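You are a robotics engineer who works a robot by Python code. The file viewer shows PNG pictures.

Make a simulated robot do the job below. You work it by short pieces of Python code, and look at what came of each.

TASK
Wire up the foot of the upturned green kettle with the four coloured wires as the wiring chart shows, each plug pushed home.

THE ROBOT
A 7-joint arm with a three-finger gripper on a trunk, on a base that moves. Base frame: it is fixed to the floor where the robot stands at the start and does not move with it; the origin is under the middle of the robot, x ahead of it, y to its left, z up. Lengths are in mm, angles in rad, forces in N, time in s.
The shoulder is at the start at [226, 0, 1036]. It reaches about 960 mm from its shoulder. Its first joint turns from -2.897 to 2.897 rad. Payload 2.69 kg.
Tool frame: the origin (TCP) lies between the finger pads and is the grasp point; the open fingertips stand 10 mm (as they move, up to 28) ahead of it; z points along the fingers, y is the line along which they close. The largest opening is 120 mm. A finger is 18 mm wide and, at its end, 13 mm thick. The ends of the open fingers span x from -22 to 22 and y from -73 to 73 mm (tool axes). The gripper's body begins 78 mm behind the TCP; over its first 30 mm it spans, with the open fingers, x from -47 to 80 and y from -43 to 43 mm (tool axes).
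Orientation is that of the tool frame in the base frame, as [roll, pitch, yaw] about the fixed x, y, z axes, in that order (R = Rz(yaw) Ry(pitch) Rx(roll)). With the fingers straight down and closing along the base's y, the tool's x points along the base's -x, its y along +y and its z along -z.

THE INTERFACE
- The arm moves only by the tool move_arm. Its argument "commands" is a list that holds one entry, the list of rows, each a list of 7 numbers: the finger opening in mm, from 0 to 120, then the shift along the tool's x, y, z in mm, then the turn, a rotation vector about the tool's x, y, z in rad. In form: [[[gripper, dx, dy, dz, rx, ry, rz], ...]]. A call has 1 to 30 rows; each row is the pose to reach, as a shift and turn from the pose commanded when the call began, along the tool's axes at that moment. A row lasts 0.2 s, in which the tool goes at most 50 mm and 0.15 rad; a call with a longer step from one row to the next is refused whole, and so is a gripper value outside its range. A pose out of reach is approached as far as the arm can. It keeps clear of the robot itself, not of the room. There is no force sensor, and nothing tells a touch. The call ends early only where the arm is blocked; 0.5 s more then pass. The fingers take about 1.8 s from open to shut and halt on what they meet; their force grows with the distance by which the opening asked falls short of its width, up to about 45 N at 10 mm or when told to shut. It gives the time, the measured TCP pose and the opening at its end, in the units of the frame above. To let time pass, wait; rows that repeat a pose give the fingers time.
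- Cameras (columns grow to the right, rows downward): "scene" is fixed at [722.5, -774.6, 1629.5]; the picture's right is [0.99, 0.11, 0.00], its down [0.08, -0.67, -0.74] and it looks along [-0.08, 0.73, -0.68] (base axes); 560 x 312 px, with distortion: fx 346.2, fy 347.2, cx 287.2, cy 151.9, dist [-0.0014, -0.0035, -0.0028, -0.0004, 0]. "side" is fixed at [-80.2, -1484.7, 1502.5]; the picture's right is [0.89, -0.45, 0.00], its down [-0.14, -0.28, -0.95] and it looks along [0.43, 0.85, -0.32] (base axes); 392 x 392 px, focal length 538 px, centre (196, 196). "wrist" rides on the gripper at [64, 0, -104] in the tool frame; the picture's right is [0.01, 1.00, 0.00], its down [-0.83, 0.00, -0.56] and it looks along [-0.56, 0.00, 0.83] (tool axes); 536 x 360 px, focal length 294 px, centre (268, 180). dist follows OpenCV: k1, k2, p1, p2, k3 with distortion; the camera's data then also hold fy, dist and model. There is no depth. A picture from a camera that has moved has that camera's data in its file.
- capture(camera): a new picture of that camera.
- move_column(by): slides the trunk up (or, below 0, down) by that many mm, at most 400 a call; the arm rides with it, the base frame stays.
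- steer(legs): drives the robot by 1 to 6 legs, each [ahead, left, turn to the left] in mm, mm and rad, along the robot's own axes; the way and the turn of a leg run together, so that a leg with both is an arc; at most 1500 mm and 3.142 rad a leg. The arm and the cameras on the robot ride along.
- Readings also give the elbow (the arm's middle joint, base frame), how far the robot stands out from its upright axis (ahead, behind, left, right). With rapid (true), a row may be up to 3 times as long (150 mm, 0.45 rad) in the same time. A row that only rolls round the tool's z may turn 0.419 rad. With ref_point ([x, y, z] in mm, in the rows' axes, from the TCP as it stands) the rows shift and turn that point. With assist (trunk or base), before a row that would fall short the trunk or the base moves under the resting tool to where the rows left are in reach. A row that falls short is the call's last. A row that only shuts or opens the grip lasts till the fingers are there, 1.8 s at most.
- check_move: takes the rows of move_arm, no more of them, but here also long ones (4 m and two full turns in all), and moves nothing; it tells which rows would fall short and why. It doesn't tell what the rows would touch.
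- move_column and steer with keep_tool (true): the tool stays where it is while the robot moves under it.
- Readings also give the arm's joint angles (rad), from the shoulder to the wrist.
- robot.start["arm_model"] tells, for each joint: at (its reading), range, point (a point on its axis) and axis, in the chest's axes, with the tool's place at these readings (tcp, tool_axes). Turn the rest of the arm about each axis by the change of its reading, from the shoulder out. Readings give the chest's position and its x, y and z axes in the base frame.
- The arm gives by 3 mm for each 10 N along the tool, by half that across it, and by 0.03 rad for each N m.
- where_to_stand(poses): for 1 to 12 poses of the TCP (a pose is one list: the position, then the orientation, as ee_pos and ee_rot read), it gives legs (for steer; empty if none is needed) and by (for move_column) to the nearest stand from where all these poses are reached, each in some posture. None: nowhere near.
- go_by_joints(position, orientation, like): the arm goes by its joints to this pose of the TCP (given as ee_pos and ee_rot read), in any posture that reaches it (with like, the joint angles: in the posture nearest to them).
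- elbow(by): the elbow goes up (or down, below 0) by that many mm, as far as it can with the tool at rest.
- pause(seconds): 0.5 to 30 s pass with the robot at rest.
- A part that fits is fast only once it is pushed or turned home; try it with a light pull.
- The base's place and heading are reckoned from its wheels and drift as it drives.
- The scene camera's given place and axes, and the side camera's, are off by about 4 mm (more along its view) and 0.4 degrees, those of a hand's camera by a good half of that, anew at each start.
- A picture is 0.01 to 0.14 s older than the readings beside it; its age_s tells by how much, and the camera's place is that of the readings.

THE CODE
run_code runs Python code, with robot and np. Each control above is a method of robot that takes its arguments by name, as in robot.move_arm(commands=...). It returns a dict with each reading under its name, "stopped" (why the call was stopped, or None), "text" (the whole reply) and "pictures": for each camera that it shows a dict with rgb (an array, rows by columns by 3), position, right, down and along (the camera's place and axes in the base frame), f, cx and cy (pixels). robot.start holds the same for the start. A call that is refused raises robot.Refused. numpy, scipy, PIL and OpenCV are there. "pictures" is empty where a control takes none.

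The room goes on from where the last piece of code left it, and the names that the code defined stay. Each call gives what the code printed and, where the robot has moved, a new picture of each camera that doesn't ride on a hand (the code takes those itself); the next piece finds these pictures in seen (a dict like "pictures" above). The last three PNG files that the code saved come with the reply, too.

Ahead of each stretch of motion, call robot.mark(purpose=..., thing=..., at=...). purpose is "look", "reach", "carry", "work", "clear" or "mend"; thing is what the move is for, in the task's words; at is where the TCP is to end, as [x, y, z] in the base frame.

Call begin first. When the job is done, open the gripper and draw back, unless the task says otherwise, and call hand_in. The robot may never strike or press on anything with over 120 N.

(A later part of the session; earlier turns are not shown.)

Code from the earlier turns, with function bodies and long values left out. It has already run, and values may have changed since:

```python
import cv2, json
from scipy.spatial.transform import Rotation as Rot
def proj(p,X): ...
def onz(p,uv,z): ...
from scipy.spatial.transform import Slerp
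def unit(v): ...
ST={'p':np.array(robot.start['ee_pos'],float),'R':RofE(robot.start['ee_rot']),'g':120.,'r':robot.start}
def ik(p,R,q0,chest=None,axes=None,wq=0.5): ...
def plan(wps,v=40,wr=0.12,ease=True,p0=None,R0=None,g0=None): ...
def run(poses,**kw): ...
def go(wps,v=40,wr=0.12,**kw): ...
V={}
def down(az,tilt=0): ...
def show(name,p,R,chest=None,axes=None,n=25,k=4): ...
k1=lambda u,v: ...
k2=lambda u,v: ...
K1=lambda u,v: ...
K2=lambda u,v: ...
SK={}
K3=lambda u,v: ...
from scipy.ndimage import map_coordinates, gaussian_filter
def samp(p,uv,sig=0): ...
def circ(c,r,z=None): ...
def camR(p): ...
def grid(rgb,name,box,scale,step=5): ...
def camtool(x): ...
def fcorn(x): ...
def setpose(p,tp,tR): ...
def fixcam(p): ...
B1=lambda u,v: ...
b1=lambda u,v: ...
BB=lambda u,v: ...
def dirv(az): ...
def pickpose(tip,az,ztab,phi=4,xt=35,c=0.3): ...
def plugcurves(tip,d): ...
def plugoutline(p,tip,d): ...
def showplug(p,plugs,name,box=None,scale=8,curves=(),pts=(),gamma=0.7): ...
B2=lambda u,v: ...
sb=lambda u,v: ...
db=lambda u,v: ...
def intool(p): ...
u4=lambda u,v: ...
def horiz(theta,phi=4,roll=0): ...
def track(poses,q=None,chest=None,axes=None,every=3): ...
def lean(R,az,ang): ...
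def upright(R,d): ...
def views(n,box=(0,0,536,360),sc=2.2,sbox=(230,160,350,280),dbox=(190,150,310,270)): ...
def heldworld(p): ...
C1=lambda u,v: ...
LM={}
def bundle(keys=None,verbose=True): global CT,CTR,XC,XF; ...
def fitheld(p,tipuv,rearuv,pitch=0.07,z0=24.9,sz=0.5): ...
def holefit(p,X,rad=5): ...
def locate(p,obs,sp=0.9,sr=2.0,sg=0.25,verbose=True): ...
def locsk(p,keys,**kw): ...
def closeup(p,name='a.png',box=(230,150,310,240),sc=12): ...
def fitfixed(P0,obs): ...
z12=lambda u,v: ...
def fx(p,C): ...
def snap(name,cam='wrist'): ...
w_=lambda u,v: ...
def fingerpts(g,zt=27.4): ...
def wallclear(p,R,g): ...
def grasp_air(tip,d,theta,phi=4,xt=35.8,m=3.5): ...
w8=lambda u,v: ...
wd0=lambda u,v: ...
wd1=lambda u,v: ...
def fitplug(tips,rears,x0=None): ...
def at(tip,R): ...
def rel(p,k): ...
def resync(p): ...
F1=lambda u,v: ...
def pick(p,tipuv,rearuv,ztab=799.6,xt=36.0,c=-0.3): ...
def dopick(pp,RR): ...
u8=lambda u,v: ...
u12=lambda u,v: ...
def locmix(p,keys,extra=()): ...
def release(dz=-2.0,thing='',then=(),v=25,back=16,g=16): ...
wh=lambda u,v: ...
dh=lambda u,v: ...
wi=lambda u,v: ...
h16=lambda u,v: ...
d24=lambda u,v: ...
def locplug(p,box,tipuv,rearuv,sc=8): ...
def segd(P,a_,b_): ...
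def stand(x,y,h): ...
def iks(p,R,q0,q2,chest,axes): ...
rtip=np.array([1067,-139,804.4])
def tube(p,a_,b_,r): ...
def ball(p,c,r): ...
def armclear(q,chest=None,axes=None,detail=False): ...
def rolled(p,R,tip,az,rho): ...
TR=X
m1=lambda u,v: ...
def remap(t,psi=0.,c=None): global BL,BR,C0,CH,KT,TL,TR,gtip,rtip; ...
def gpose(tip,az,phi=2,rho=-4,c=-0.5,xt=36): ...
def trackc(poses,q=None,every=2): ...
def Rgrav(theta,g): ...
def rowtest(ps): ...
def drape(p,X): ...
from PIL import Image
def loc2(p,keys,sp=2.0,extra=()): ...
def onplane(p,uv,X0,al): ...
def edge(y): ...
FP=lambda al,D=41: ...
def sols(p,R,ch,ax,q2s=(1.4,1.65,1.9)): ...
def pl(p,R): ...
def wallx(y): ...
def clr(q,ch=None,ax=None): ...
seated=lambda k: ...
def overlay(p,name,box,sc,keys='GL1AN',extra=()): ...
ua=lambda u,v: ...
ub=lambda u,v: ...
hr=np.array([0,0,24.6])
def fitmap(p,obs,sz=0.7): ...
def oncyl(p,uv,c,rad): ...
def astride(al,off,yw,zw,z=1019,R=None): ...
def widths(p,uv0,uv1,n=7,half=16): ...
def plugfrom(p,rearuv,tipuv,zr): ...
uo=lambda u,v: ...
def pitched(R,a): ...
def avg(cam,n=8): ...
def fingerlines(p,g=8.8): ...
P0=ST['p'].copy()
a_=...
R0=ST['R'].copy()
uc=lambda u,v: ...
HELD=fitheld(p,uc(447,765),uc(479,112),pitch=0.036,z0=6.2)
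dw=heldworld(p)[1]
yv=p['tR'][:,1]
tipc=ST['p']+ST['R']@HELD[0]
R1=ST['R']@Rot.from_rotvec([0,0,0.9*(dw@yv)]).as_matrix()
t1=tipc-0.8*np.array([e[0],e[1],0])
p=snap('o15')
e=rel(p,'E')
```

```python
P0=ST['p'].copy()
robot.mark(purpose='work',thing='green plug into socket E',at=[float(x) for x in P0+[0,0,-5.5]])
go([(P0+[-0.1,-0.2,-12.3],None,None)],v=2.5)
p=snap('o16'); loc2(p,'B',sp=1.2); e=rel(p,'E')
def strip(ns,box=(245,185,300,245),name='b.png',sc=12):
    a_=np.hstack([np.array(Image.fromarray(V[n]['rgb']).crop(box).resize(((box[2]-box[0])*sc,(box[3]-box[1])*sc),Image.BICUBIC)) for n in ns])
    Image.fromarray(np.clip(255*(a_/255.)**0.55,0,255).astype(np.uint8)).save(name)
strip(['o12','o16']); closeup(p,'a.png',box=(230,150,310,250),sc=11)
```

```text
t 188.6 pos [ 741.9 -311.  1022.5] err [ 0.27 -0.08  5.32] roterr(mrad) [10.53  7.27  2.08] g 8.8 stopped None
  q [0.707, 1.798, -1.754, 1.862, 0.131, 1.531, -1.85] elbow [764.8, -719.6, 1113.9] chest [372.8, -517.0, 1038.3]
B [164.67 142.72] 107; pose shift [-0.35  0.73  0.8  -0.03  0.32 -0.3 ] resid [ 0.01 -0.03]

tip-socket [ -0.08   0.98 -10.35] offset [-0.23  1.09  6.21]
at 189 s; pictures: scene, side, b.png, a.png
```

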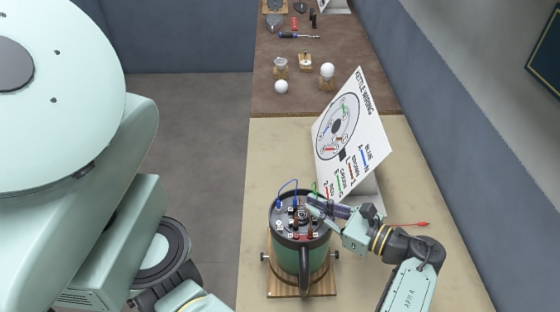

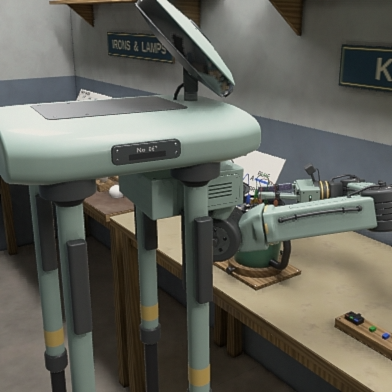

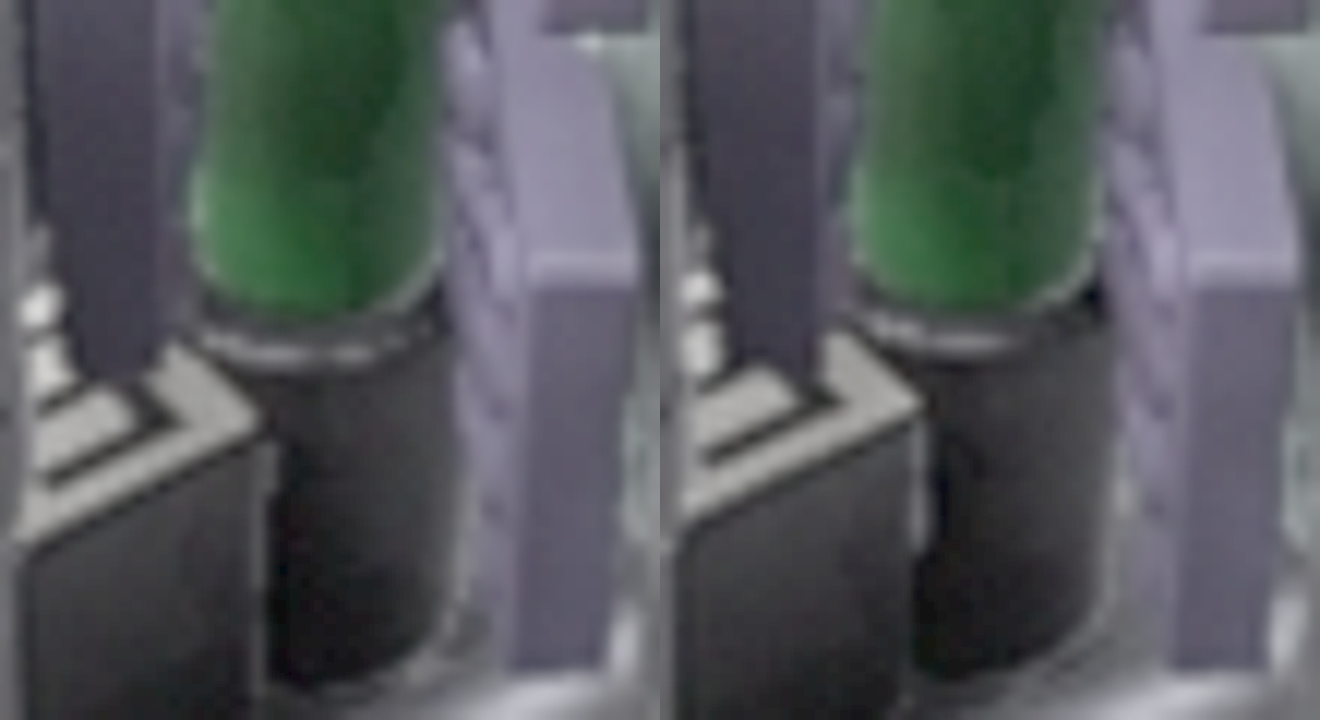

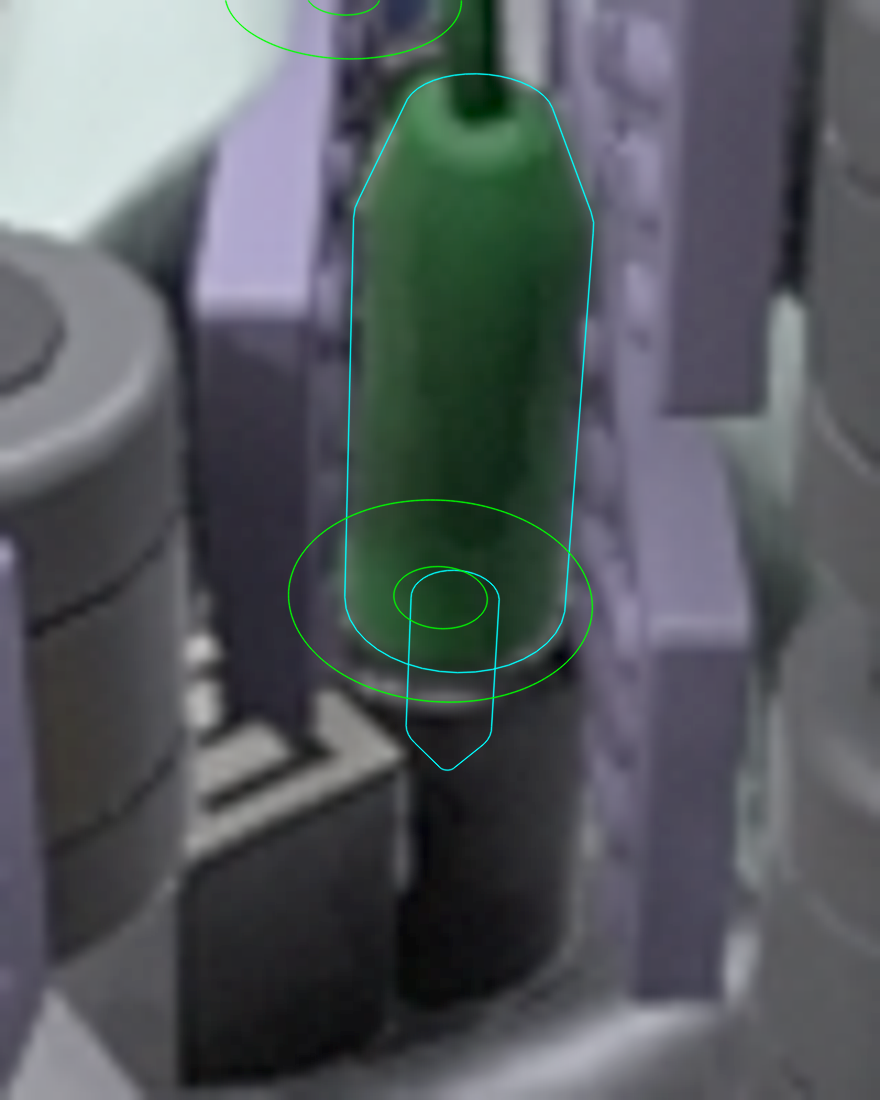

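```python
P0=ST['p'].copy()
robot.mark(purpose='work',thing='green plug in socket E, light pull',at=[float(x) for x in P0+[0,0,6]])
go([(P0+[0,0,9.0],None,None)],v=3)
p=snap('o17'); loc2(p,'B',sp=1.2); e=rel(p,'E'); strip(['o16','o17'])
```

```text
t 189.7 pos [ 741.5 -310.7 1022.5] err [-0.13  0.22 -3.68] roterr(mrad) [2.27 2.6  2.77] g 8.8 stopped None
  q [0.712, 1.801, -1.745, 1.868, 0.126, 1.527, -1.84] elbow [764.2, -723.0, 1115.0] chest [374.7, -515.9, 1037.7]
B [164.49 142.77] 106; pose shift [-0.1   0.8   0.36  0.04  0.14 -0.29] resid [ 0.02 -0.01]

tip-socket [  0.2    0.95 -10.15] offset [-0.09  1.32 -2.54]
at 190 s; pictures: scene, side, b.png
```

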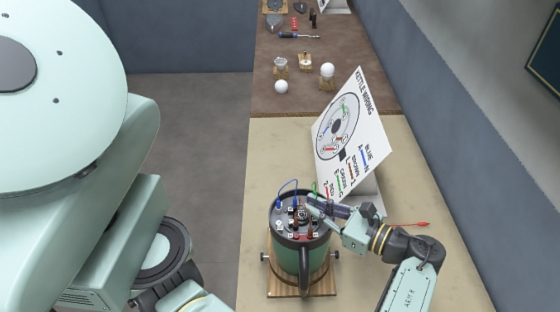

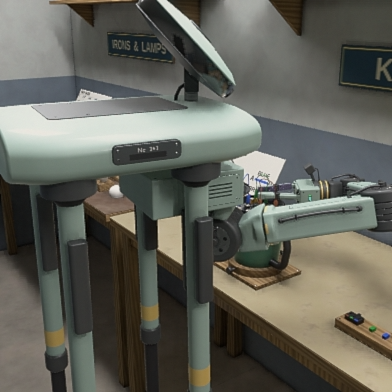

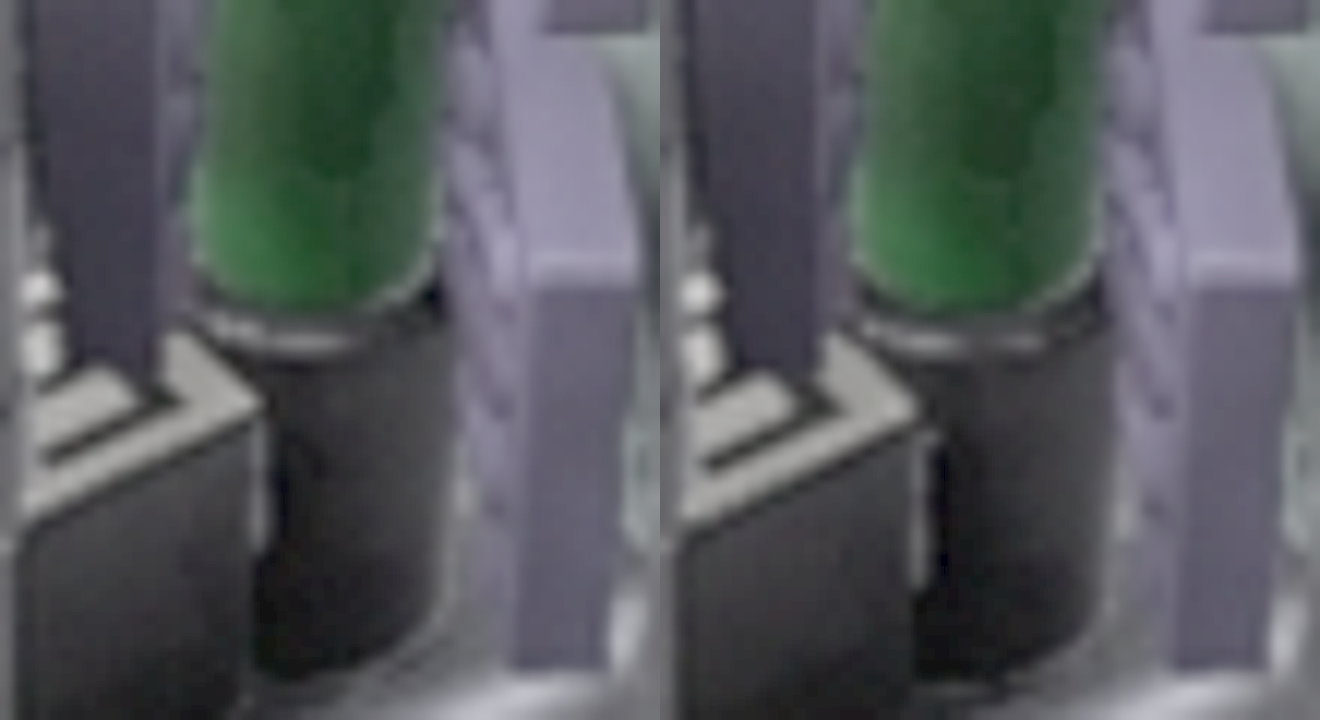

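```python
for n,p in V.items():
    if 'cmd' in p and 'tp' in p and p.get('g') is not None:
        c=p['cmd'][0] if isinstance(p['cmd'],tuple) else p['cmd']
        if 1015<p['ee_p'][2]<1052 and abs(p['ee_R'][2,2])<0.3 and p['f']==V['o17']['f']:
            print(n,'ee',p['ee_p'],'read off',np.round(p['ee_p'][2]-c[2],2),'fit off',np.round(p['tp'][2]-c[2],2),'g',p['g'])
```

```text
c2 ee [ 684.6 -342.5 1042.3] read off 0.78 fit off 1.15 g 9.3
c3 ee [ 685.3 -345.9 1038.7] read off 0.78 fit off 0.57 g 9.3
c4 ee [ 684.3 -345.5 1033.2] read off 2.28 fit off 2.07 g 9.3
c5 ee [ 685.1 -345.1 1026.6] read off 3.68 fit off 4.18 g 9.3
c6 ee [ 685.1 -345.2 1026.5] read off 5.58 fit off 5.99 g 9.3
c7 ee [ 685.5 -344.9 1026.8] read off -1.62 fit off -1.35 g 9.3
c8 ee [ 671.5 -383.  1042.1] read off 2.82 fit off 2.19 g 22.7
d0 ee [ 629.  -377.4 1040.2] read off 2.2 fit off 2.13 g 22.7
e1 ee [ 712.6 -364.3 1050.6] read off 3.08 fit off 2.54 g 9.7
e2 ee [ 714.5 -367.  1039. ] read off 1.47 fit off 1.64 g 9.7
e3 ee [ 713.2 -366.9 1033.6] read off 3.07 fit off 3.4 g 9.7
e4 ee [ 711.4 -367.4 1029.5] read off 7.98 fit off 7.24 g 9.7
e5 ee [ 713.4 -367.4 1028.2] read off -1.12 fit off -0.44 g 9.7
e6 ee [ 691.1 -395.3 1040.3] read off 0.46 fit off 0.39 g 22.3
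g2 ee [ 638.8 -304.4 1041.3] read off 0.87 fit off 0.15 g 9.2
g2b ee [ 638.8 -304.4 1041.3] read off 0.87 fit off 0.78 g 9.2
g3 ee [ 644.7 -308.2 1040.3] read off 0.17 fit off 0.14 g 9.2
g4 ee [ 645.3 -306.3 1034. ] read off 2.25 fit off 1.96 g 9.6
g5 ee [ 644.8 -305.9 1027.7] read off 5.47 fit off 4.82 g 9.2
g6 ee [ 645.2 -305.5 1027.8] read off -1.06 fit off -1.61 g 9.2
j1 ee [ 670.4 -256.6 1045. ] read off -1.13 fit off -0.74 g 10.0
j2 ee [ 668.8 -255.3 1039.2] read off -0.52 fit off -1.18 g 10.0
j3 ee [ 669.1 -255.5 1035.9] read off -2.22 fit off -0.85 g 10.0
j4 ee [ 669.  -254.5 1033. ] read off 1.18 fit off 1.86 g 10.0
j5 ee [ 670.8 -255.4 1027.5] read off 5.68 fit off 5.38 g 10.0
j6 ee [ 671.1 -255.7 1027.9] read off -1.9 fit off -2.17 g 10.0
j7 ee [ 634.7 -213.  1043.7] read off -3.06 fit off -2.52 g 21.5
n4 ee [ 707.7 -238.3 1044.4] read off -1.3 fit off -1.01 g 9.5
n5 ee [ 707.1 -239.7 1037. ] read off -2.45 fit off -2.4 g 9.5
n6 ee [ 707.  -237.8 1034.6] read off 0.65 fit off 0.29 g 9.5
n6b ee [ 707.  -237.8 1034.6] read off 0.65 fit off 0.27 g 9.5
n7 ee [ 706.6 -238.5 1026.8] read off 4.85 fit off 4.4 g 9.5
n8 ee [ 707.1 -238.6 1027.2] read off -2.55 fit off -2.94 g 9.5
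o3 ee [ 783.  -259.9 1021.3] read off 1.3 fit off 0.71 g 22.2
o4 ee [ 765.5 -218.4 1020.2] read off 1.2 fit off 0.47 g 22.2
o9 ee [ 742.9 -310.3 1045.8] read off 1.53 fit off 0.79 g 8.8
o10 ee [ 743.1 -309.3 1034.6] read off -0.42 fit off -0.21 g 8.8
o11 ee [ 741.  -309.1 1030.5] read off 0.98 fit off 1.24 g 8.8
o12 ee [ 741.5 -308.9 1023.5] read off 4.98 fit off 5.62 g 8.8
o13 ee [ 739.8 -309.2 1026. ] read off -1.12 fit off -1.46 g 8.8
o14 ee [ 742.  -310.7 1037. ] read off -0.25 fit off -0.2 g 8.8
o15 ee [ 742.  -309.5 1031.5] read off 2.02 fit off 1.48 g 8.8
o16 ee [ 741.9 -311.  1022.5] read off 5.32 fit off 6.21 g 8.8
o17 ee [ 741.5 -310.7 1022.5] read off -3.68 fit off -2.54 g 8.8
at 190 s; pictures: none, as the robot has not moved
```

```python
def tile(items,name,sc=14,gam=0.55,cols=4):
    T=[]
    for n,box in items:
        a_=np.array(Image.fromarray(V[n]['rgb']).crop(box).resize(((box[2]-box[0])*sc,(box[3]-box[1])*sc),Image.BICUBIC))
        a_=np.clip(255*(a_/255.)**gam,0,255).astype(np.uint8); cv2.putText(a_,n,(5,22),0,0.8,(255,255,0),2); T.append(a_)
    while len(T)%cols: T.append(T[0]*0)
    Image.fromarray(np.vstack([np.hstack(T[i:i+cols]) for i in range(0,len(T),cols)])).save(name)
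bx=(255,176,287,204); be=(255,196,287,224)
tile([('c5',bx),('c6',bx),('c7',bx),('j5',bx),('j6',bx),('o12',be),('o16',be),('o17',be),('n7',bx),('n8',bx),('e4',bx),('e5',bx),('g5',bx),('g6',bx)],'a.png',sc=11)
```

```text
at 190 s; pictures: a.png
```

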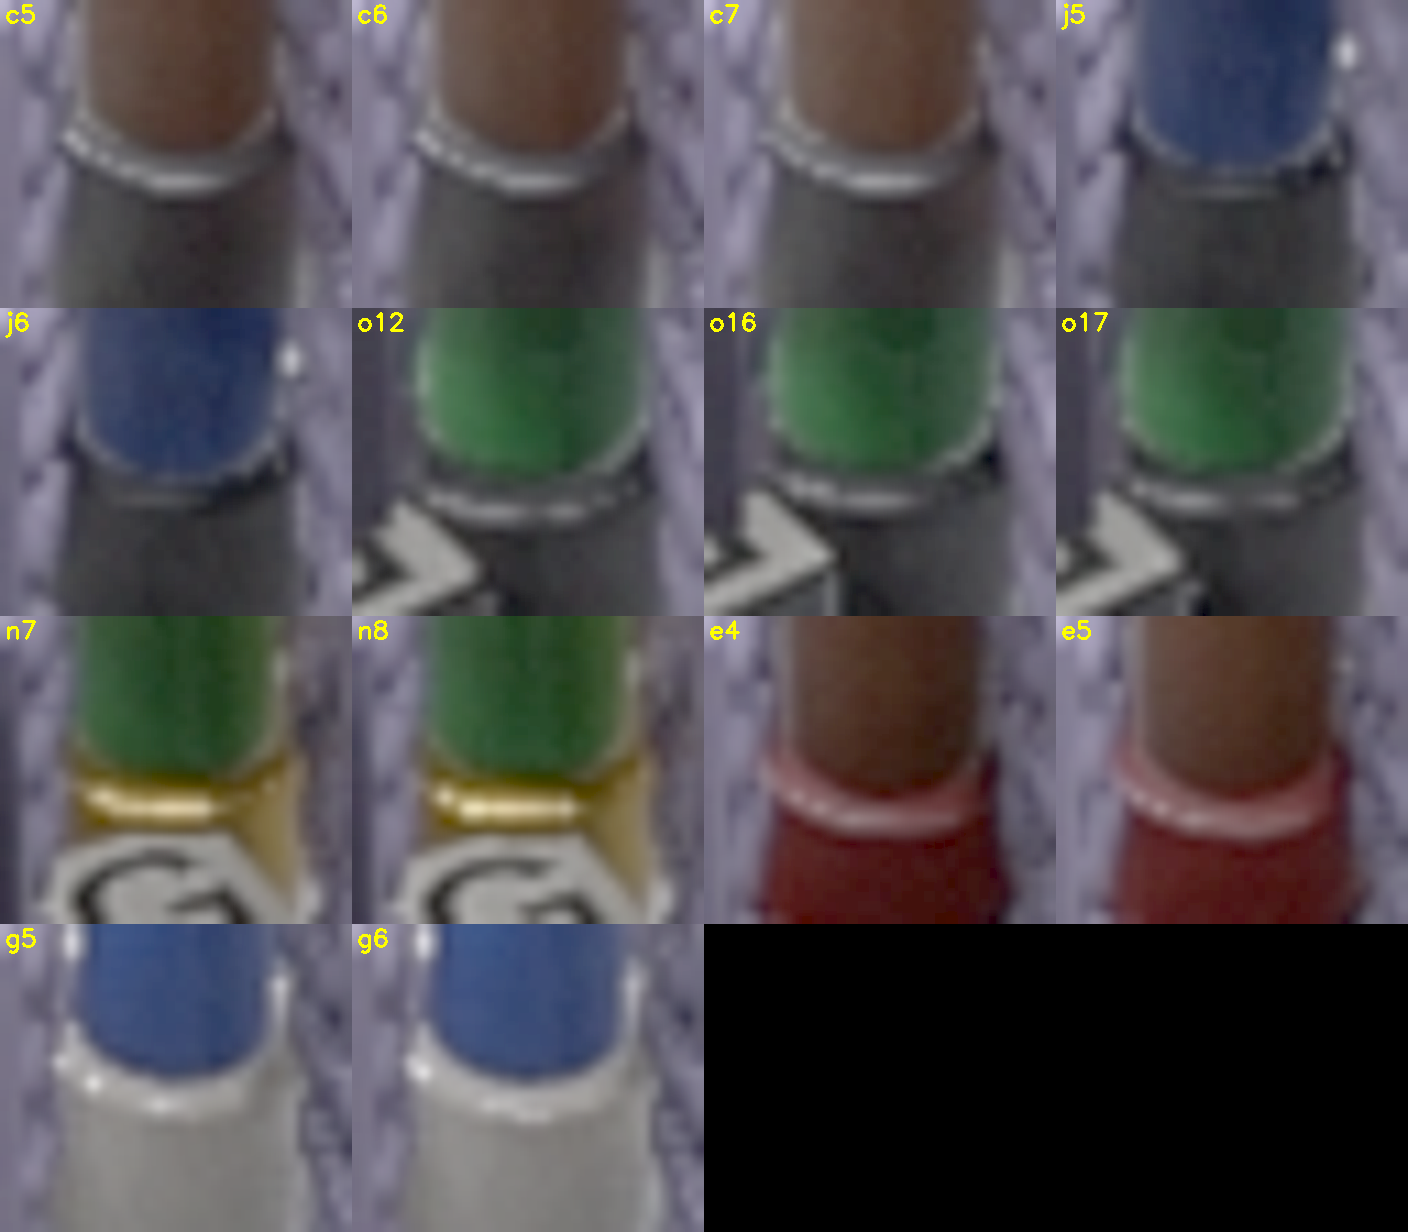

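```python
def around(n,k,w=16,h0=14,h1=14):
    c=proj(V[n],SK[k]); x,y=int(round(c[0])),int(round(c[1])); return (n,(x-w,y-h0,x+w,y+h1))
def elev(n,k):
    v=V[n]['position']-SK[k]; return round(np.degrees(np.arcsin(v[2]/np.linalg.norm(v))),1), round(294/(-v@V[n]['along']),2)
items=[('o6','G'),('o6','N'),('o5','G'),('o5','N'),('o4','N'),('o4','L'),('o3','L'),('o3','N'),('o3','A'),('o3','1'),('o17','L'),('o17','A'),('o17','1'),('o2','G'),('o1','G'),('o9','L')]
for n,k in items: print(n,k,elev(n,k))
tile([around(n,k) for n,k in items],'a.png',sc=11)
```

```text
o6 G (np.float64(15.5), np.float64(2.46))
o6 N (np.float64(11.6), np.float64(2.01))
o5 G (np.float64(24.5), np.float64(2.29))
o5 N (np.float64(18.4), np.float64(1.9))
o4 N (np.float64(27.4), np.float64(1.7))
o4 L (np.float64(26.0), np.float64(1.89))
o3 L (np.float64(25.8), np.float64(1.62))
o3 N (np.float64(25.7), np.float64(1.48))
o3 A (np.float64(22.0), np.float64(1.31))
o3 1 (np.float64(28.7), np.float64(1.95))
o17 L (np.float64(35.3), np.float64(1.91))
o17 A (np.float64(26.9), np.float64(1.47))
o17 1 (np.float64(44.0), np.float64(2.43))
o2 G (np.float64(45.1), np.float64(1.05))
o1 G (np.float64(54.1), np.float64(0.98))
o9 L (np.float64(41.0), np.float64(1.75))
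at 190 s; pictures: a.png
```

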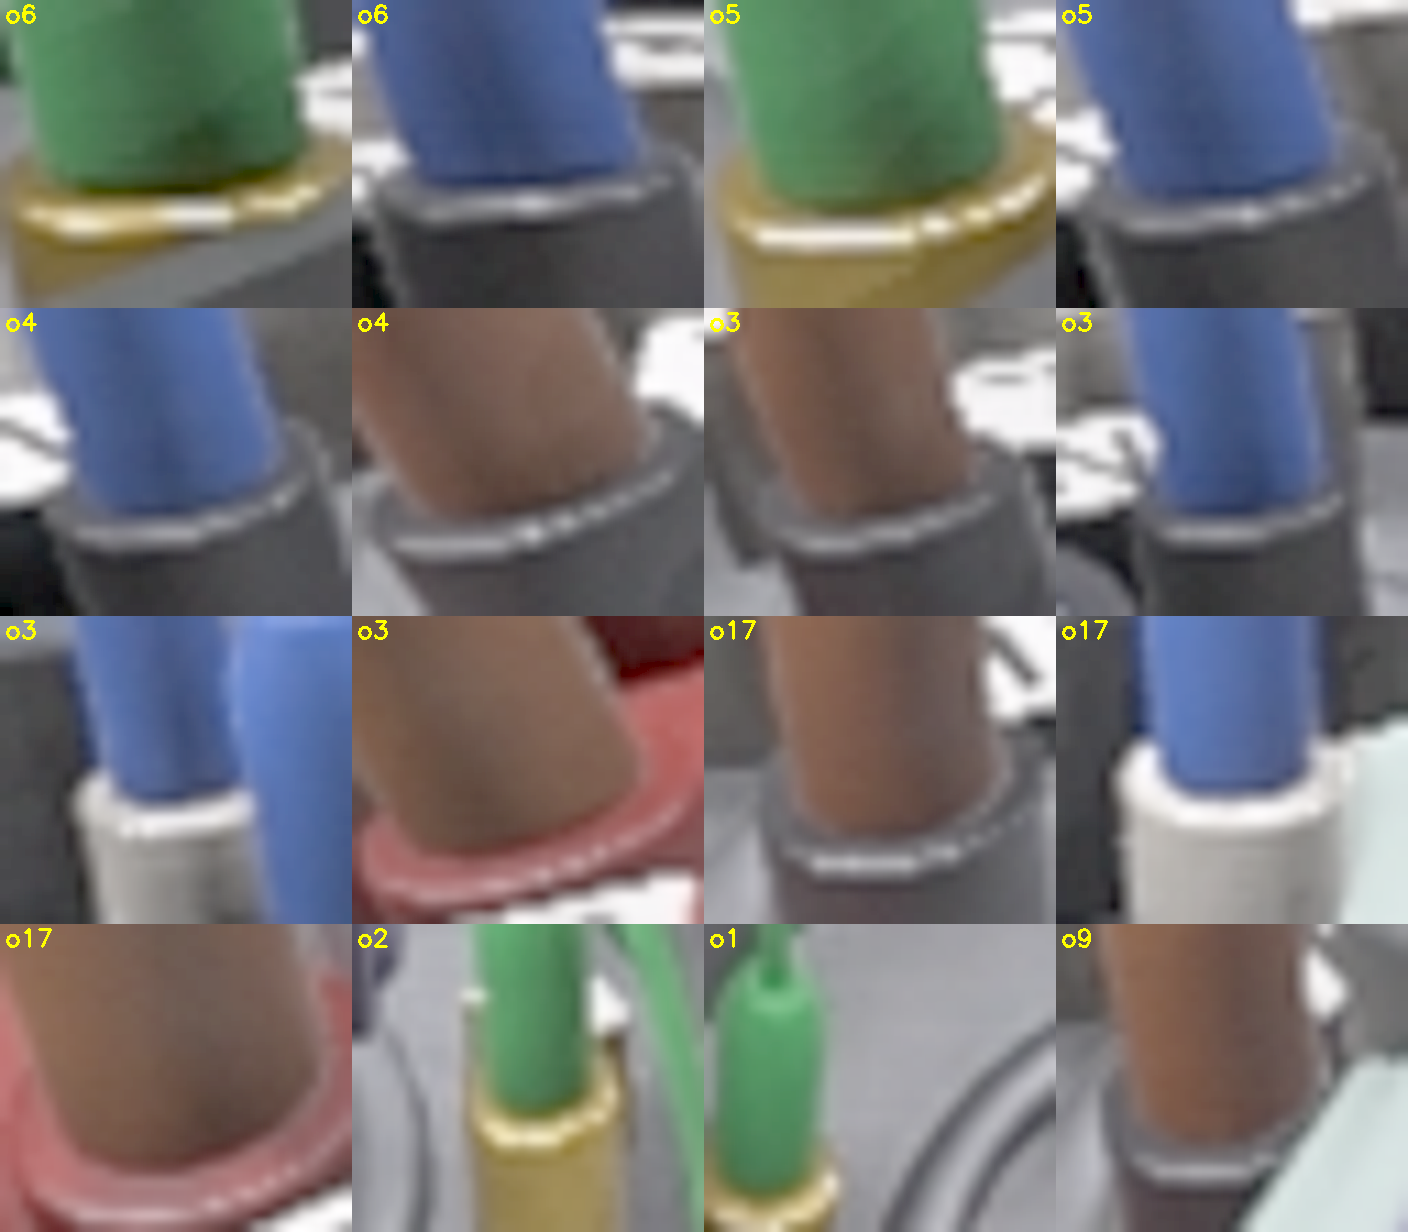

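```python
def prof(n,uvedge=None,k=None,span=22):
    p=V[n]
    if k is None:
        Xe=onz(p,np.array(uvedge,float),999.5); h=unit(np.r_[(Xe-p['position'])[:2],0]); c=Xe+4.75*h
    else:
        c=SK[k].copy(); h=unit(np.r_[(c-p['position'])[:2],0])
    s=np.cross([0,0,1],h); v=p['position']-(c-5.5*h); el=np.arcsin(v[2]/np.linalg.norm(v))
    zs=np.arange(-4,3,0.05); A=np.radians(np.linspace(-span,span,15))
    X=np.array([[c+5.5*(-h*np.cos(a)+s*np.sin(a))+[0,0,z] for a in A] for z in zs])
    uv=proj(p,X.reshape(-1,3)); im=p['rgb'].astype(float); Y=im@[0.299,0.587,0.114]
    y=map_coordinates(Y,[uv[:,1]-0.5,uv[:,0]-0.5],order=3).reshape(len(zs),-1).mean(1)
    rgb=samp(p,uv).reshape(len(zs),-1,3).mean(1)
    return zs,y,rgb,np.degrees(el)
cases=[('E unl o12',dict(n='o12',uvedge=(270.3,211.2))),('E lat o16',dict(n='o16',uvedge=(270.3,211))),('E lat o17',dict(n='o17',uvedge=(270.3,211))),
('L c6',dict(n='c6',uvedge=(271.3,189.9))),('L o17',dict(n='o17',k='L')),('L o4',dict(n='o4',k='L')),('L o3',dict(n='o3',k='L')),
('N j5',dict(n='j5',uvedge=(271.2,191.6))),('N o6',dict(n='o6',k='N')),('N o5',dict(n='o5',k='N')),('N o4',dict(n='o4',k='N')),
('G n7',dict(n='n7',uvedge=(270.8,190.8))),('G o6',dict(n='o6',k='G')),('G o5',dict(n='o5',k='G')),
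('1 e4',dict(n='e4',uvedge=(271.3,192.4))),('1 o17',dict(n='o17',k='1')),('1 o3',dict(n='o3',k='1')),
('A g5',dict(n='g5',uvedge=(271,190))),('A o17',dict(n='o17',k='A')),('A o3',dict(n='o3',k='A'))]
def plotprof(cases,name,cols=4):
    T=[]
    for t,kw in cases:
        zs,y,rgb,el=prof(**kw); W,H=350,230; im=np.full((H,W,3),255,np.uint8)
        xs=((3-zs)/7*W).astype(int)
        for i,x in enumerate(xs): cv2.rectangle(im,(int(x),H-22),(int(x)+3,H),[int(c) for c in 255*(rgb[i]/255)**0.6],-1)
        for z in range(-4,4): cv2.line(im,(int((3-z)/7*W),0),(int((3-z)/7*W),H-22),(220,220,220),1)
        yy=(H-30-(y-y.min())/(np.ptp(y))*(H-60)); cv2.polylines(im,[np.stack([xs,yy],1).astype(np.int32)],False,(0,0,0),2,cv2.LINE_AA)
        ch=rgb/ rgb.sum(1,keepdims=True); f=np.linalg.norm(ch-ch[-8],axis=1); cv2.polylines(im,[np.stack([xs,H-30-f/f.max()*(H-60)],1).astype(np.int32)],False,(255,0,0),1,cv2.LINE_AA)
        cv2.putText(im,'%s el%.0f Y%d-%d'%(t,el,y.min(),y.max()),(4,16),0,0.55,(0,0,200),1,cv2.LINE_AA); cv2.rectangle(im,(0,0),(W-1,H-1),(0,0,0),1); T.append(im)
    while len(T)%cols: T.append(T[0]*0)
    Image.fromarray(np.vstack([np.hstack(T[i:i+cols]) for i in range(0,len(T),cols)])).save(name)
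plotprof(cases,'a.png')
```

```text
at 190 s; pictures: a.png
```

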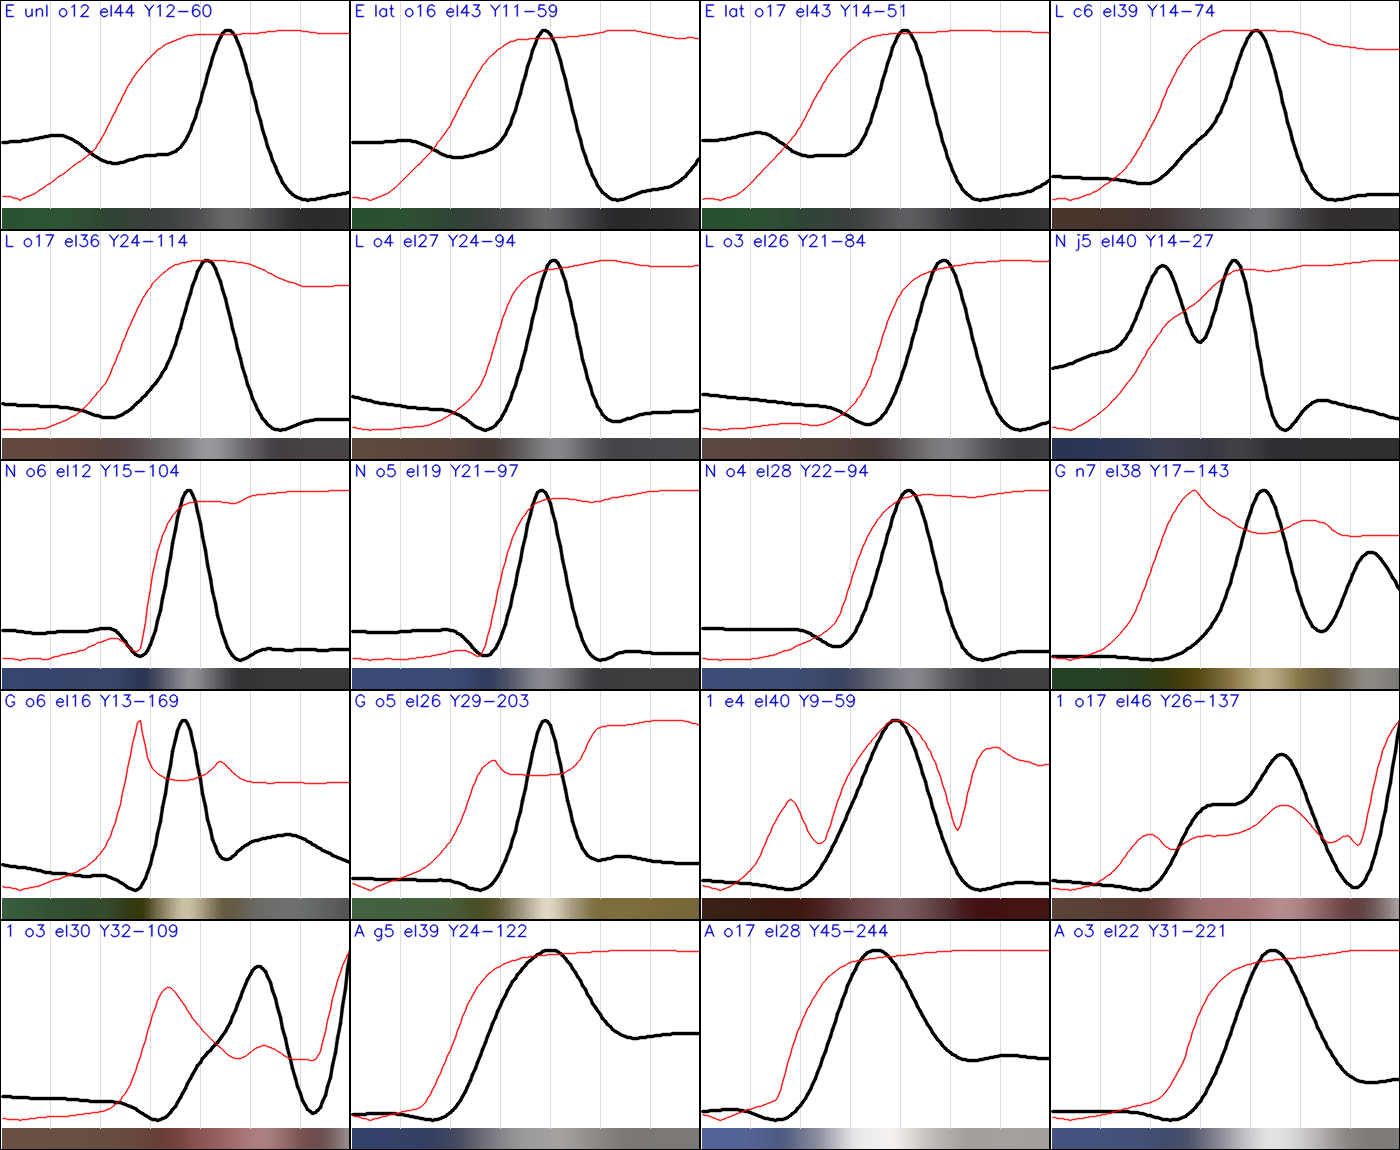

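```python
def around2(n,X,w=13,h0=10,h1=12):
    c=proj(V[n],X); x,y=int(round(c[0])),int(round(c[1])); return (n,(x-w,y-h0,x+w,y+h1))
items=[('o5','G'),('o5','N'),('o4','G'),('o4','N'),('o3','G'),('o3','N'),('o3','A'),('o3','L'),('o3','1'),('o17','L'),('o17','1'),('o9','A')]
T=[]
for n,k in items:
    _,box=around2(n,SK[k]+hr); showplug(V[n],[seated(k)],'t.png',box,13,curves=[circ(SK[k]+hr,2.9)]); a_=np.array(Image.open('t.png')); cv2.putText(a_,n+k,(5,22),0,0.8,(255,255,0),2); T.append(a_)
Image.fromarray(np.vstack([np.hstack(T[i:i+4]) for i in range(0,12,4)])).save('a.png')
import os; os.remove('t.png')
```

```text
at 190 s; pictures: a.png
```

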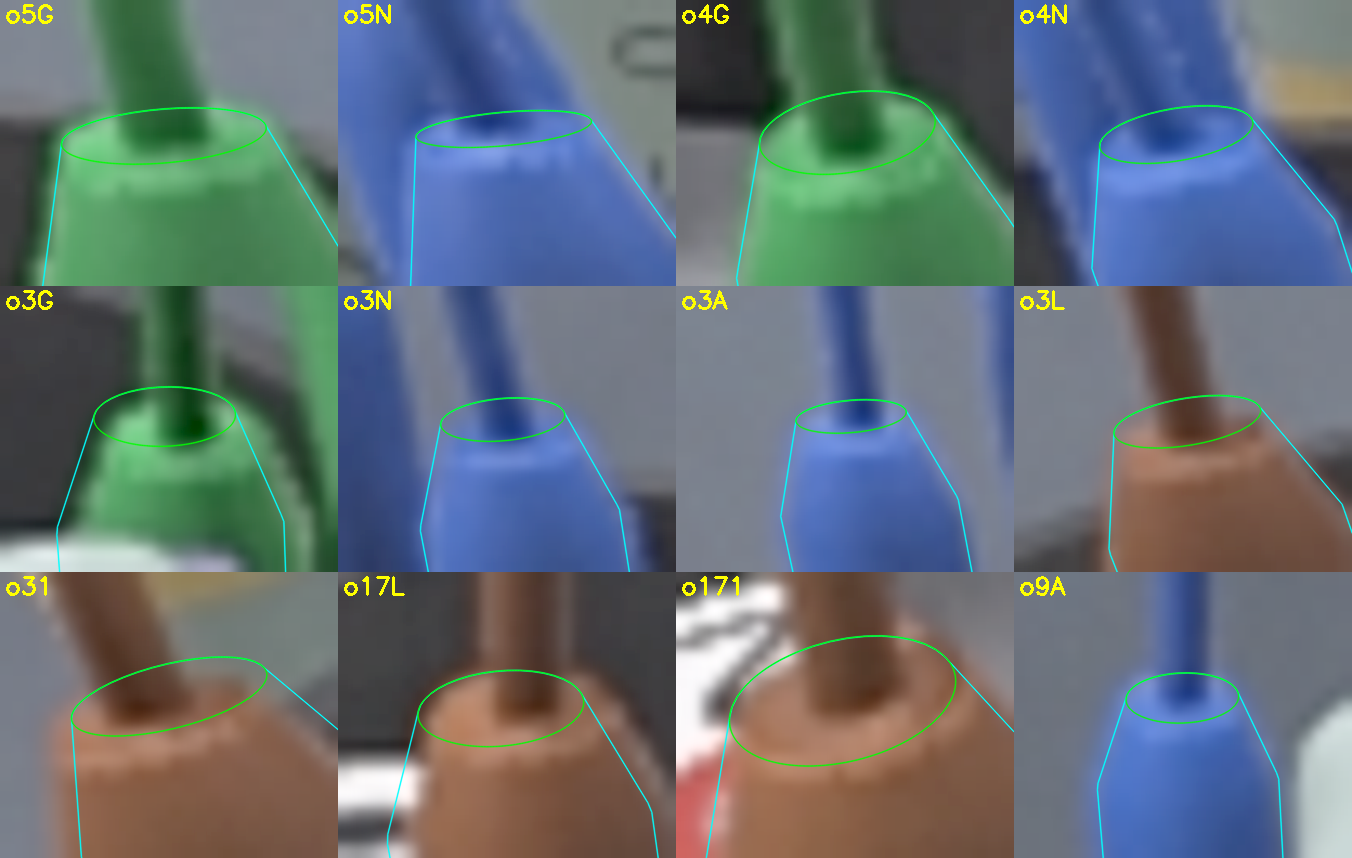

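```python
z_=ST['R'][:,2]; P0=ST['p'].copy(); zh=unit(np.r_[z_[:2],0])
ps=release(-2.2,'green plug in socket E',[(P0-zh*34+[0,0,7],None,22),(P0-zh*70+[0,0,7],horiz(156),30)],v=14,back=12)
rowtest(ps); run(ps)
p=views('p1',sbox=(265,155,365,255),dbox=(220,150,320,250))
```

```text
every row is in reach
t 192.8 pos [ 805.4 -342.4 1033.9] err [2.   1.46 0.72] roterr(mrad) [4.14 3.7  9.77] g 29.7 stopped None
  q [0.632, 1.791, -1.761, 1.597, 0.106, 1.791, -1.785] elbow [779.0, -698.4, 1111.0] chest [373.6, -517.1, 1038.3]
at 193 s; pictures: scene, side, a.png, b.png, c.png
```

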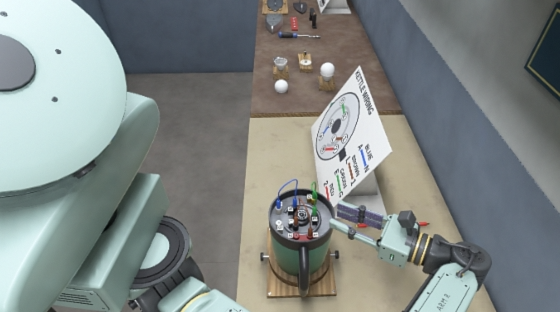

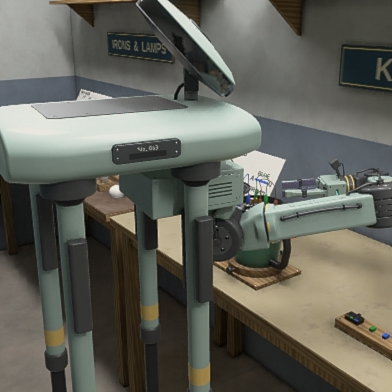

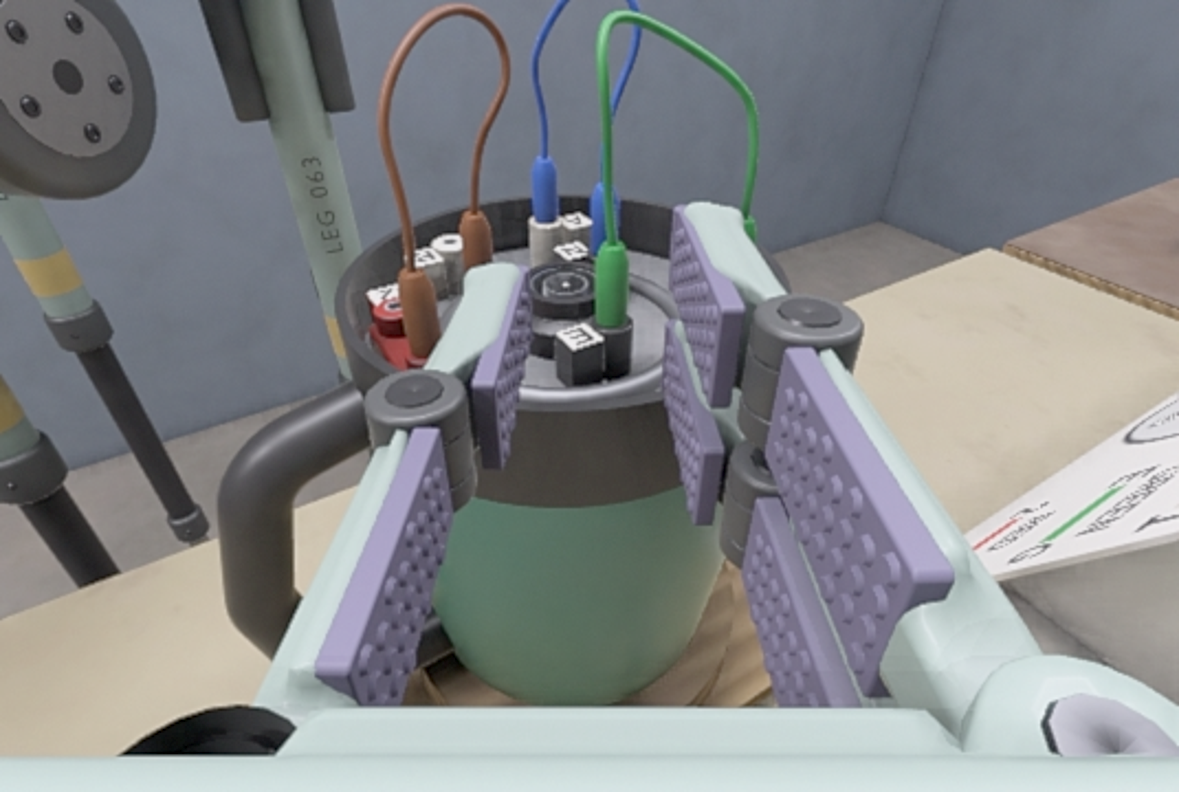

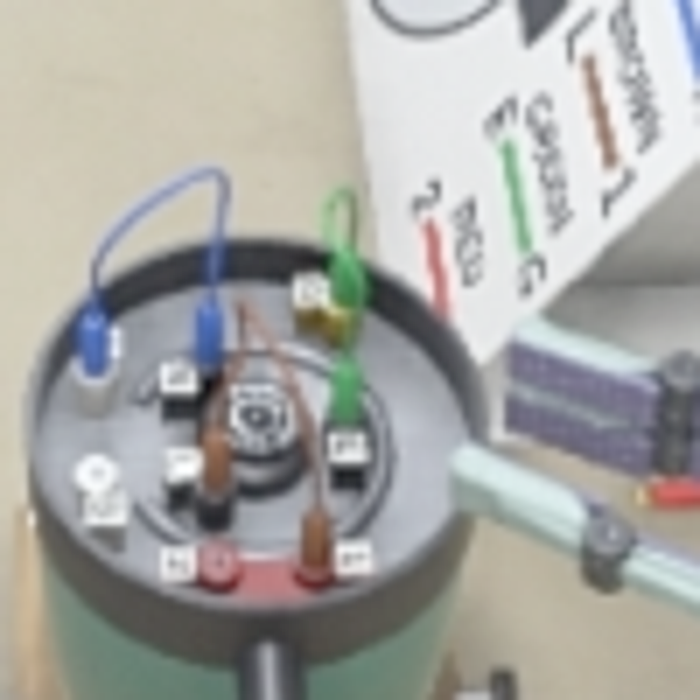

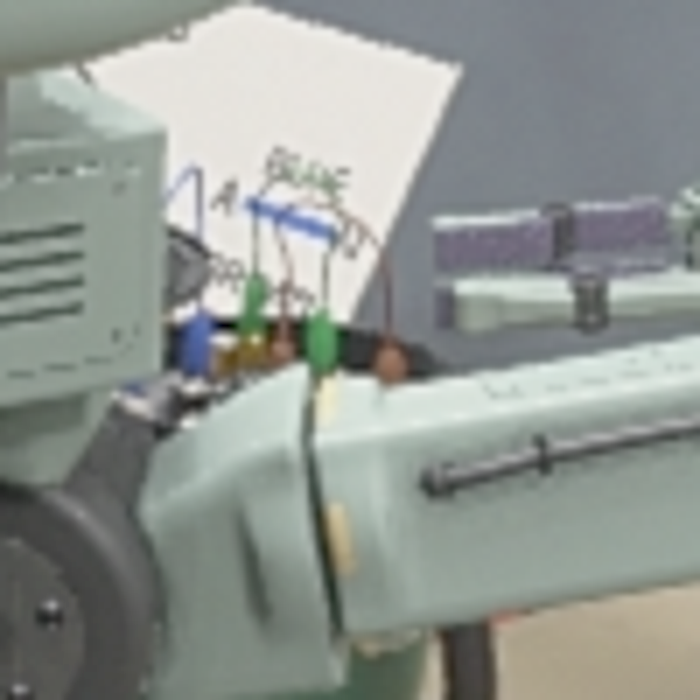

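```python
p=V['p1']; p['rgb']=avg('wrist',6)['rgb']
setpose(p,*p['prior']); loc2(p,'B2',sp=1.5,extra=[(LM['ctr'],np.array([565/2.2,285/2.2]))])
def ridge(p,c,r,zr=1.6,span=32,dl=None):
    h=unit(np.r_[(c-p['position'])[:2],0]); s=np.cross([0,0,1],h); A=np.radians(np.linspace(-span,span,17))
    Y=p['rgb'].astype(float)@[0.299,0.587,0.114]; zs=np.arange(-zr-1,zr+1.01,0.04); best=None
    X=np.array([[c+r*(-h*np.cos(a)+s*np.sin(a))+[0,0,z] for a in A] for z in zs]); uv=proj(p,X.reshape(-1,3))
    y=map_coordinates(Y,[uv[:,1]-0.5,uv[:,0]-0.5],order=3).reshape(len(zs),-1).mean(1)
    k=22; rr=y[k:-k]-0.5*(y[:-2*k]+y[2*k:]); i=rr.argmax(); v=p['position']-c
    return zs[k+i],rr[i],np.degrees(np.arcsin(v[2]/np.linalg.norm(v)))
# bring o2/o3 into the present map frame
for n in ('o2','o3'):
    if not V[n].get('moved'): setpose(V[n],V[n]['tp']+[-1.8,-0.3,0],V[n]['tR']); V[n]['moved']=True
for k,ns in (('E',['p1','o17','o16','o12']),('G',['o5','o4','o2']),('N',['o5','o4','o3']),('A',['p1','o3','o9','o17','o14']),('L',['o3','o9','o14','o17','o2']),('1',['o3','o17','o12'])):
    for n in ns:
        a=ridge(V[n],SK[k]+[0,0,24.0],3.1); b=ridge(V[n],SK[k]-[0,0,0.3],6.3)
        print(k,n,'H %.2f'%(a[0]-b[0]),'rear %.2f (%.0f) el %.0f'%a,'sock %.2f (%.0f) el %.0f'%b)
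overlay(p,'a.png',(160,55,350,185),6,keys='GL1ANE')
```

```text
B [204.5  109.94] 81; 2 [179.24 139.03] 59; pose shift [-0.27  0.19  0.49  0.57  0.2  -0.72] resid [-0.08 -0.08  0.19 -0.04 -0.08  0.1 ]
E p1 H 1.40 rear 1.56 (36) el 25 sock 0.16 (31) el 31
E o17 H 1.60 rear 1.72 (21) el 33 sock 0.12 (28) el 42
E o16 H 1.24 rear 1.48 (26) el 33 sock 0.24 (32) el 41
E o12 H 1.32 rear 1.72 (3) el 34 sock 0.40 (30) el 43
G o5 H 0.56 rear 0.36 (45) el 15 sock -0.20 (138) el 25
G o4 H 0.84 rear 0.40 (32) el 28 sock -0.44 (50) el 36
G o2 H 0.56 rear 1.48 (9) el 42 sock 0.92 (32) el 45
N o5 H 0.72 rear 0.44 (45) el 11 sock -0.28 (60) el 18
N o4 H 0.64 rear 0.20 (34) el 21 sock -0.44 (47) el 28
N o3 H 0.64 rear 0.36 (32) el 20 sock -0.28 (44) el 26
A p1 H 0.24 rear 0.56 (16) el 18 sock 0.32 (64) el 22
A o3 H 0.60 rear 0.56 (27) el 17 sock -0.04 (83) el 22
A o9 H 0.48 rear 0.68 (17) el 26 sock 0.20 (10) el 32
A o17 H 0.48 rear 0.76 (28) el 21 sock 0.28 (80) el 27
A o14 H 0.60 rear 0.44 (22) el 24 sock -0.16 (30) el 30
L o3 H 0.76 rear 0.44 (31) el 20 sock -0.32 (41) el 26
L o9 H 0.88 rear 0.68 (17) el 34 sock -0.20 (37) el 41
L o14 H 1.04 rear 0.80 (19) el 32 sock -0.24 (41) el 39
L o17 H 0.96 rear 0.68 (27) el 28 sock -0.28 (61) el 35
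L o2 H 1.12 rear 1.36 (13) el 38 sock 0.24 (12) el 42
1 o3 H 1.32 rear 0.92 (34) el 22 sock -0.40 (47) el 29
1 o17 H 2.08 rear 1.56 (23) el 36 sock -0.52 (40) el 44
1 o12 H 2.08 rear 1.52 (20) el 36 sock -0.56 (32) el 44
at 193 s; pictures: a.png
```

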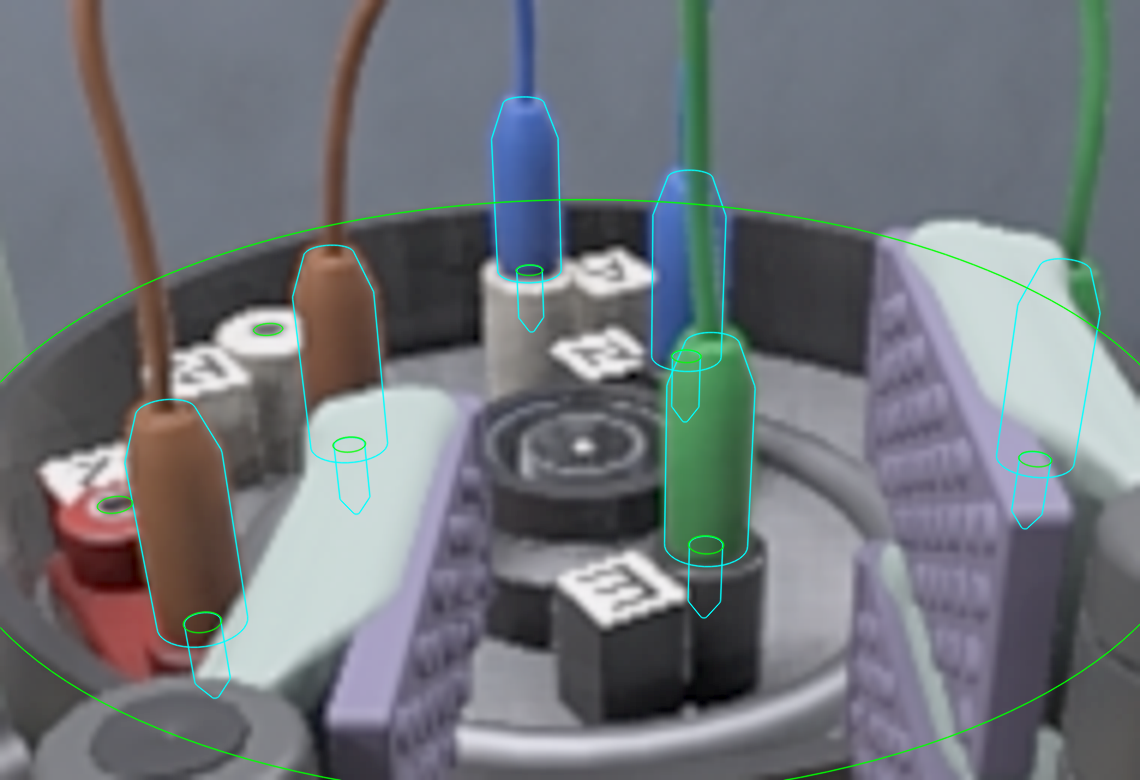

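```python
s=avg('scene',4); print(rtip,TR)
showplug(s,[(np.r_[rtip[:2],804.3],dirv(8))],'a.png',(345,200,445,245),12)
print('support',onz(s,(250+905/8,140+468/8),800),onz(s,(386,216),800))
def wallx(y): return 1141+(-157-y)*0.1438
pp,RR=pickpose(rtip,8,799.6,xt=35.8); pa=pp+[0,0,13]
W0=ST['p']-235*ST['R'][:,2]; W1=pa-235*RR[:,2]; print(W0,W1)
sl=Slerp([0,1],Rot.from_matrix([ST['R'],RR]))
wps=[]
for t,tw,dz in ((0.3,0.12,25),(0.6,0.35,45),(0.85,0.65,55),(1,0.9,45)):
    R_=sl(t).as_matrix(); W=W0+(W1-W0)*tw+[0,0,dz]; wps.append((W+235*R_[:,2],R_,30-10*t))
wps+=[(pa+[0,0,14],RR,20),(pa,RR,20)]
ps=plan(wps,v=40); print(len(ps))
q=np.array(ST['r']['joint angles'])
for i,(P_,R_,g) in enumerate(ps):
    q,e=ik(P_,R_,q)
    if i%2==0 or i==len(ps)-1: print(i,np.round(P_),np.round(q,2).tolist(),round(e,1),clr(q))
rowtest(ps)
```

```text
[1072.31 -157.14  804.4 ] [ 914.61 -150.45 1065.02]
support [887.44 -79.31 800.  ] [ 951.26 -139.22  800.  ]
[1017.56 -439.21 1049.58] [1018.82 -164.66 1076.59]
18
0 [ 805. -344. 1027.] [0.63, 1.8, -1.76, 1.6, 0.07, 1.79, -1.8] 0.0 [175.  76. 168.   4. 106.]
2 [ 814. -343.  998.] [0.6, 1.82, -1.76, 1.57, -0.09, 1.78, -1.89] 0.0 [168.  78. 160.   7. 100.]
4 [ 824. -343.  964.] [0.57, 1.86, -1.76, 1.57, -0.26, 1.74, -1.99] 0.0 [161.  78. 154.  19. 102.]
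6 [ 852. -331.  938.] [0.51, 1.89, -1.77, 1.53, -0.43, 1.69, -2.07] 0.0 [146.  90. 141.  38.  95.]
8 [ 884. -317.  915.] [0.44, 1.92, -1.79, 1.5, -0.59, 1.62, -2.13] 0.0 [132.  93. 127.  68.  93.]
10 [ 924. -291.  901.] [0.34, 1.95, -1.82, 1.44, -0.74, 1.54, -2.17] 0.0 [112. 102. 109. 113.  88.]
12 [ 970. -257.  892.] [0.23, 1.98, -1.87, 1.36, -0.89, 1.46, -2.2] 0.0 [ 92. 124.  90. 167.  83.]
14 [1018. -208.  886.] [0.06, 1.97, -1.93, 1.22, -1.05, 1.38, -2.22] 0.0 [ 66.  96.  74. 206.  75.]
16 [1035. -162.  855.] [-0.08, 1.9, -1.99, 1.1, -1.13, 1.34, -2.22] 0.0 [ 52.  60.  95. 226.  67.]
17 [1035. -162.  842.] [-0.08, 1.89, -2.0, 1.1, -1.14, 1.32, -2.21] 0.0 [ 51.  60. 101. 227.  67.]
every row is in reach
at 193 s; pictures: scene, side, a.png
```

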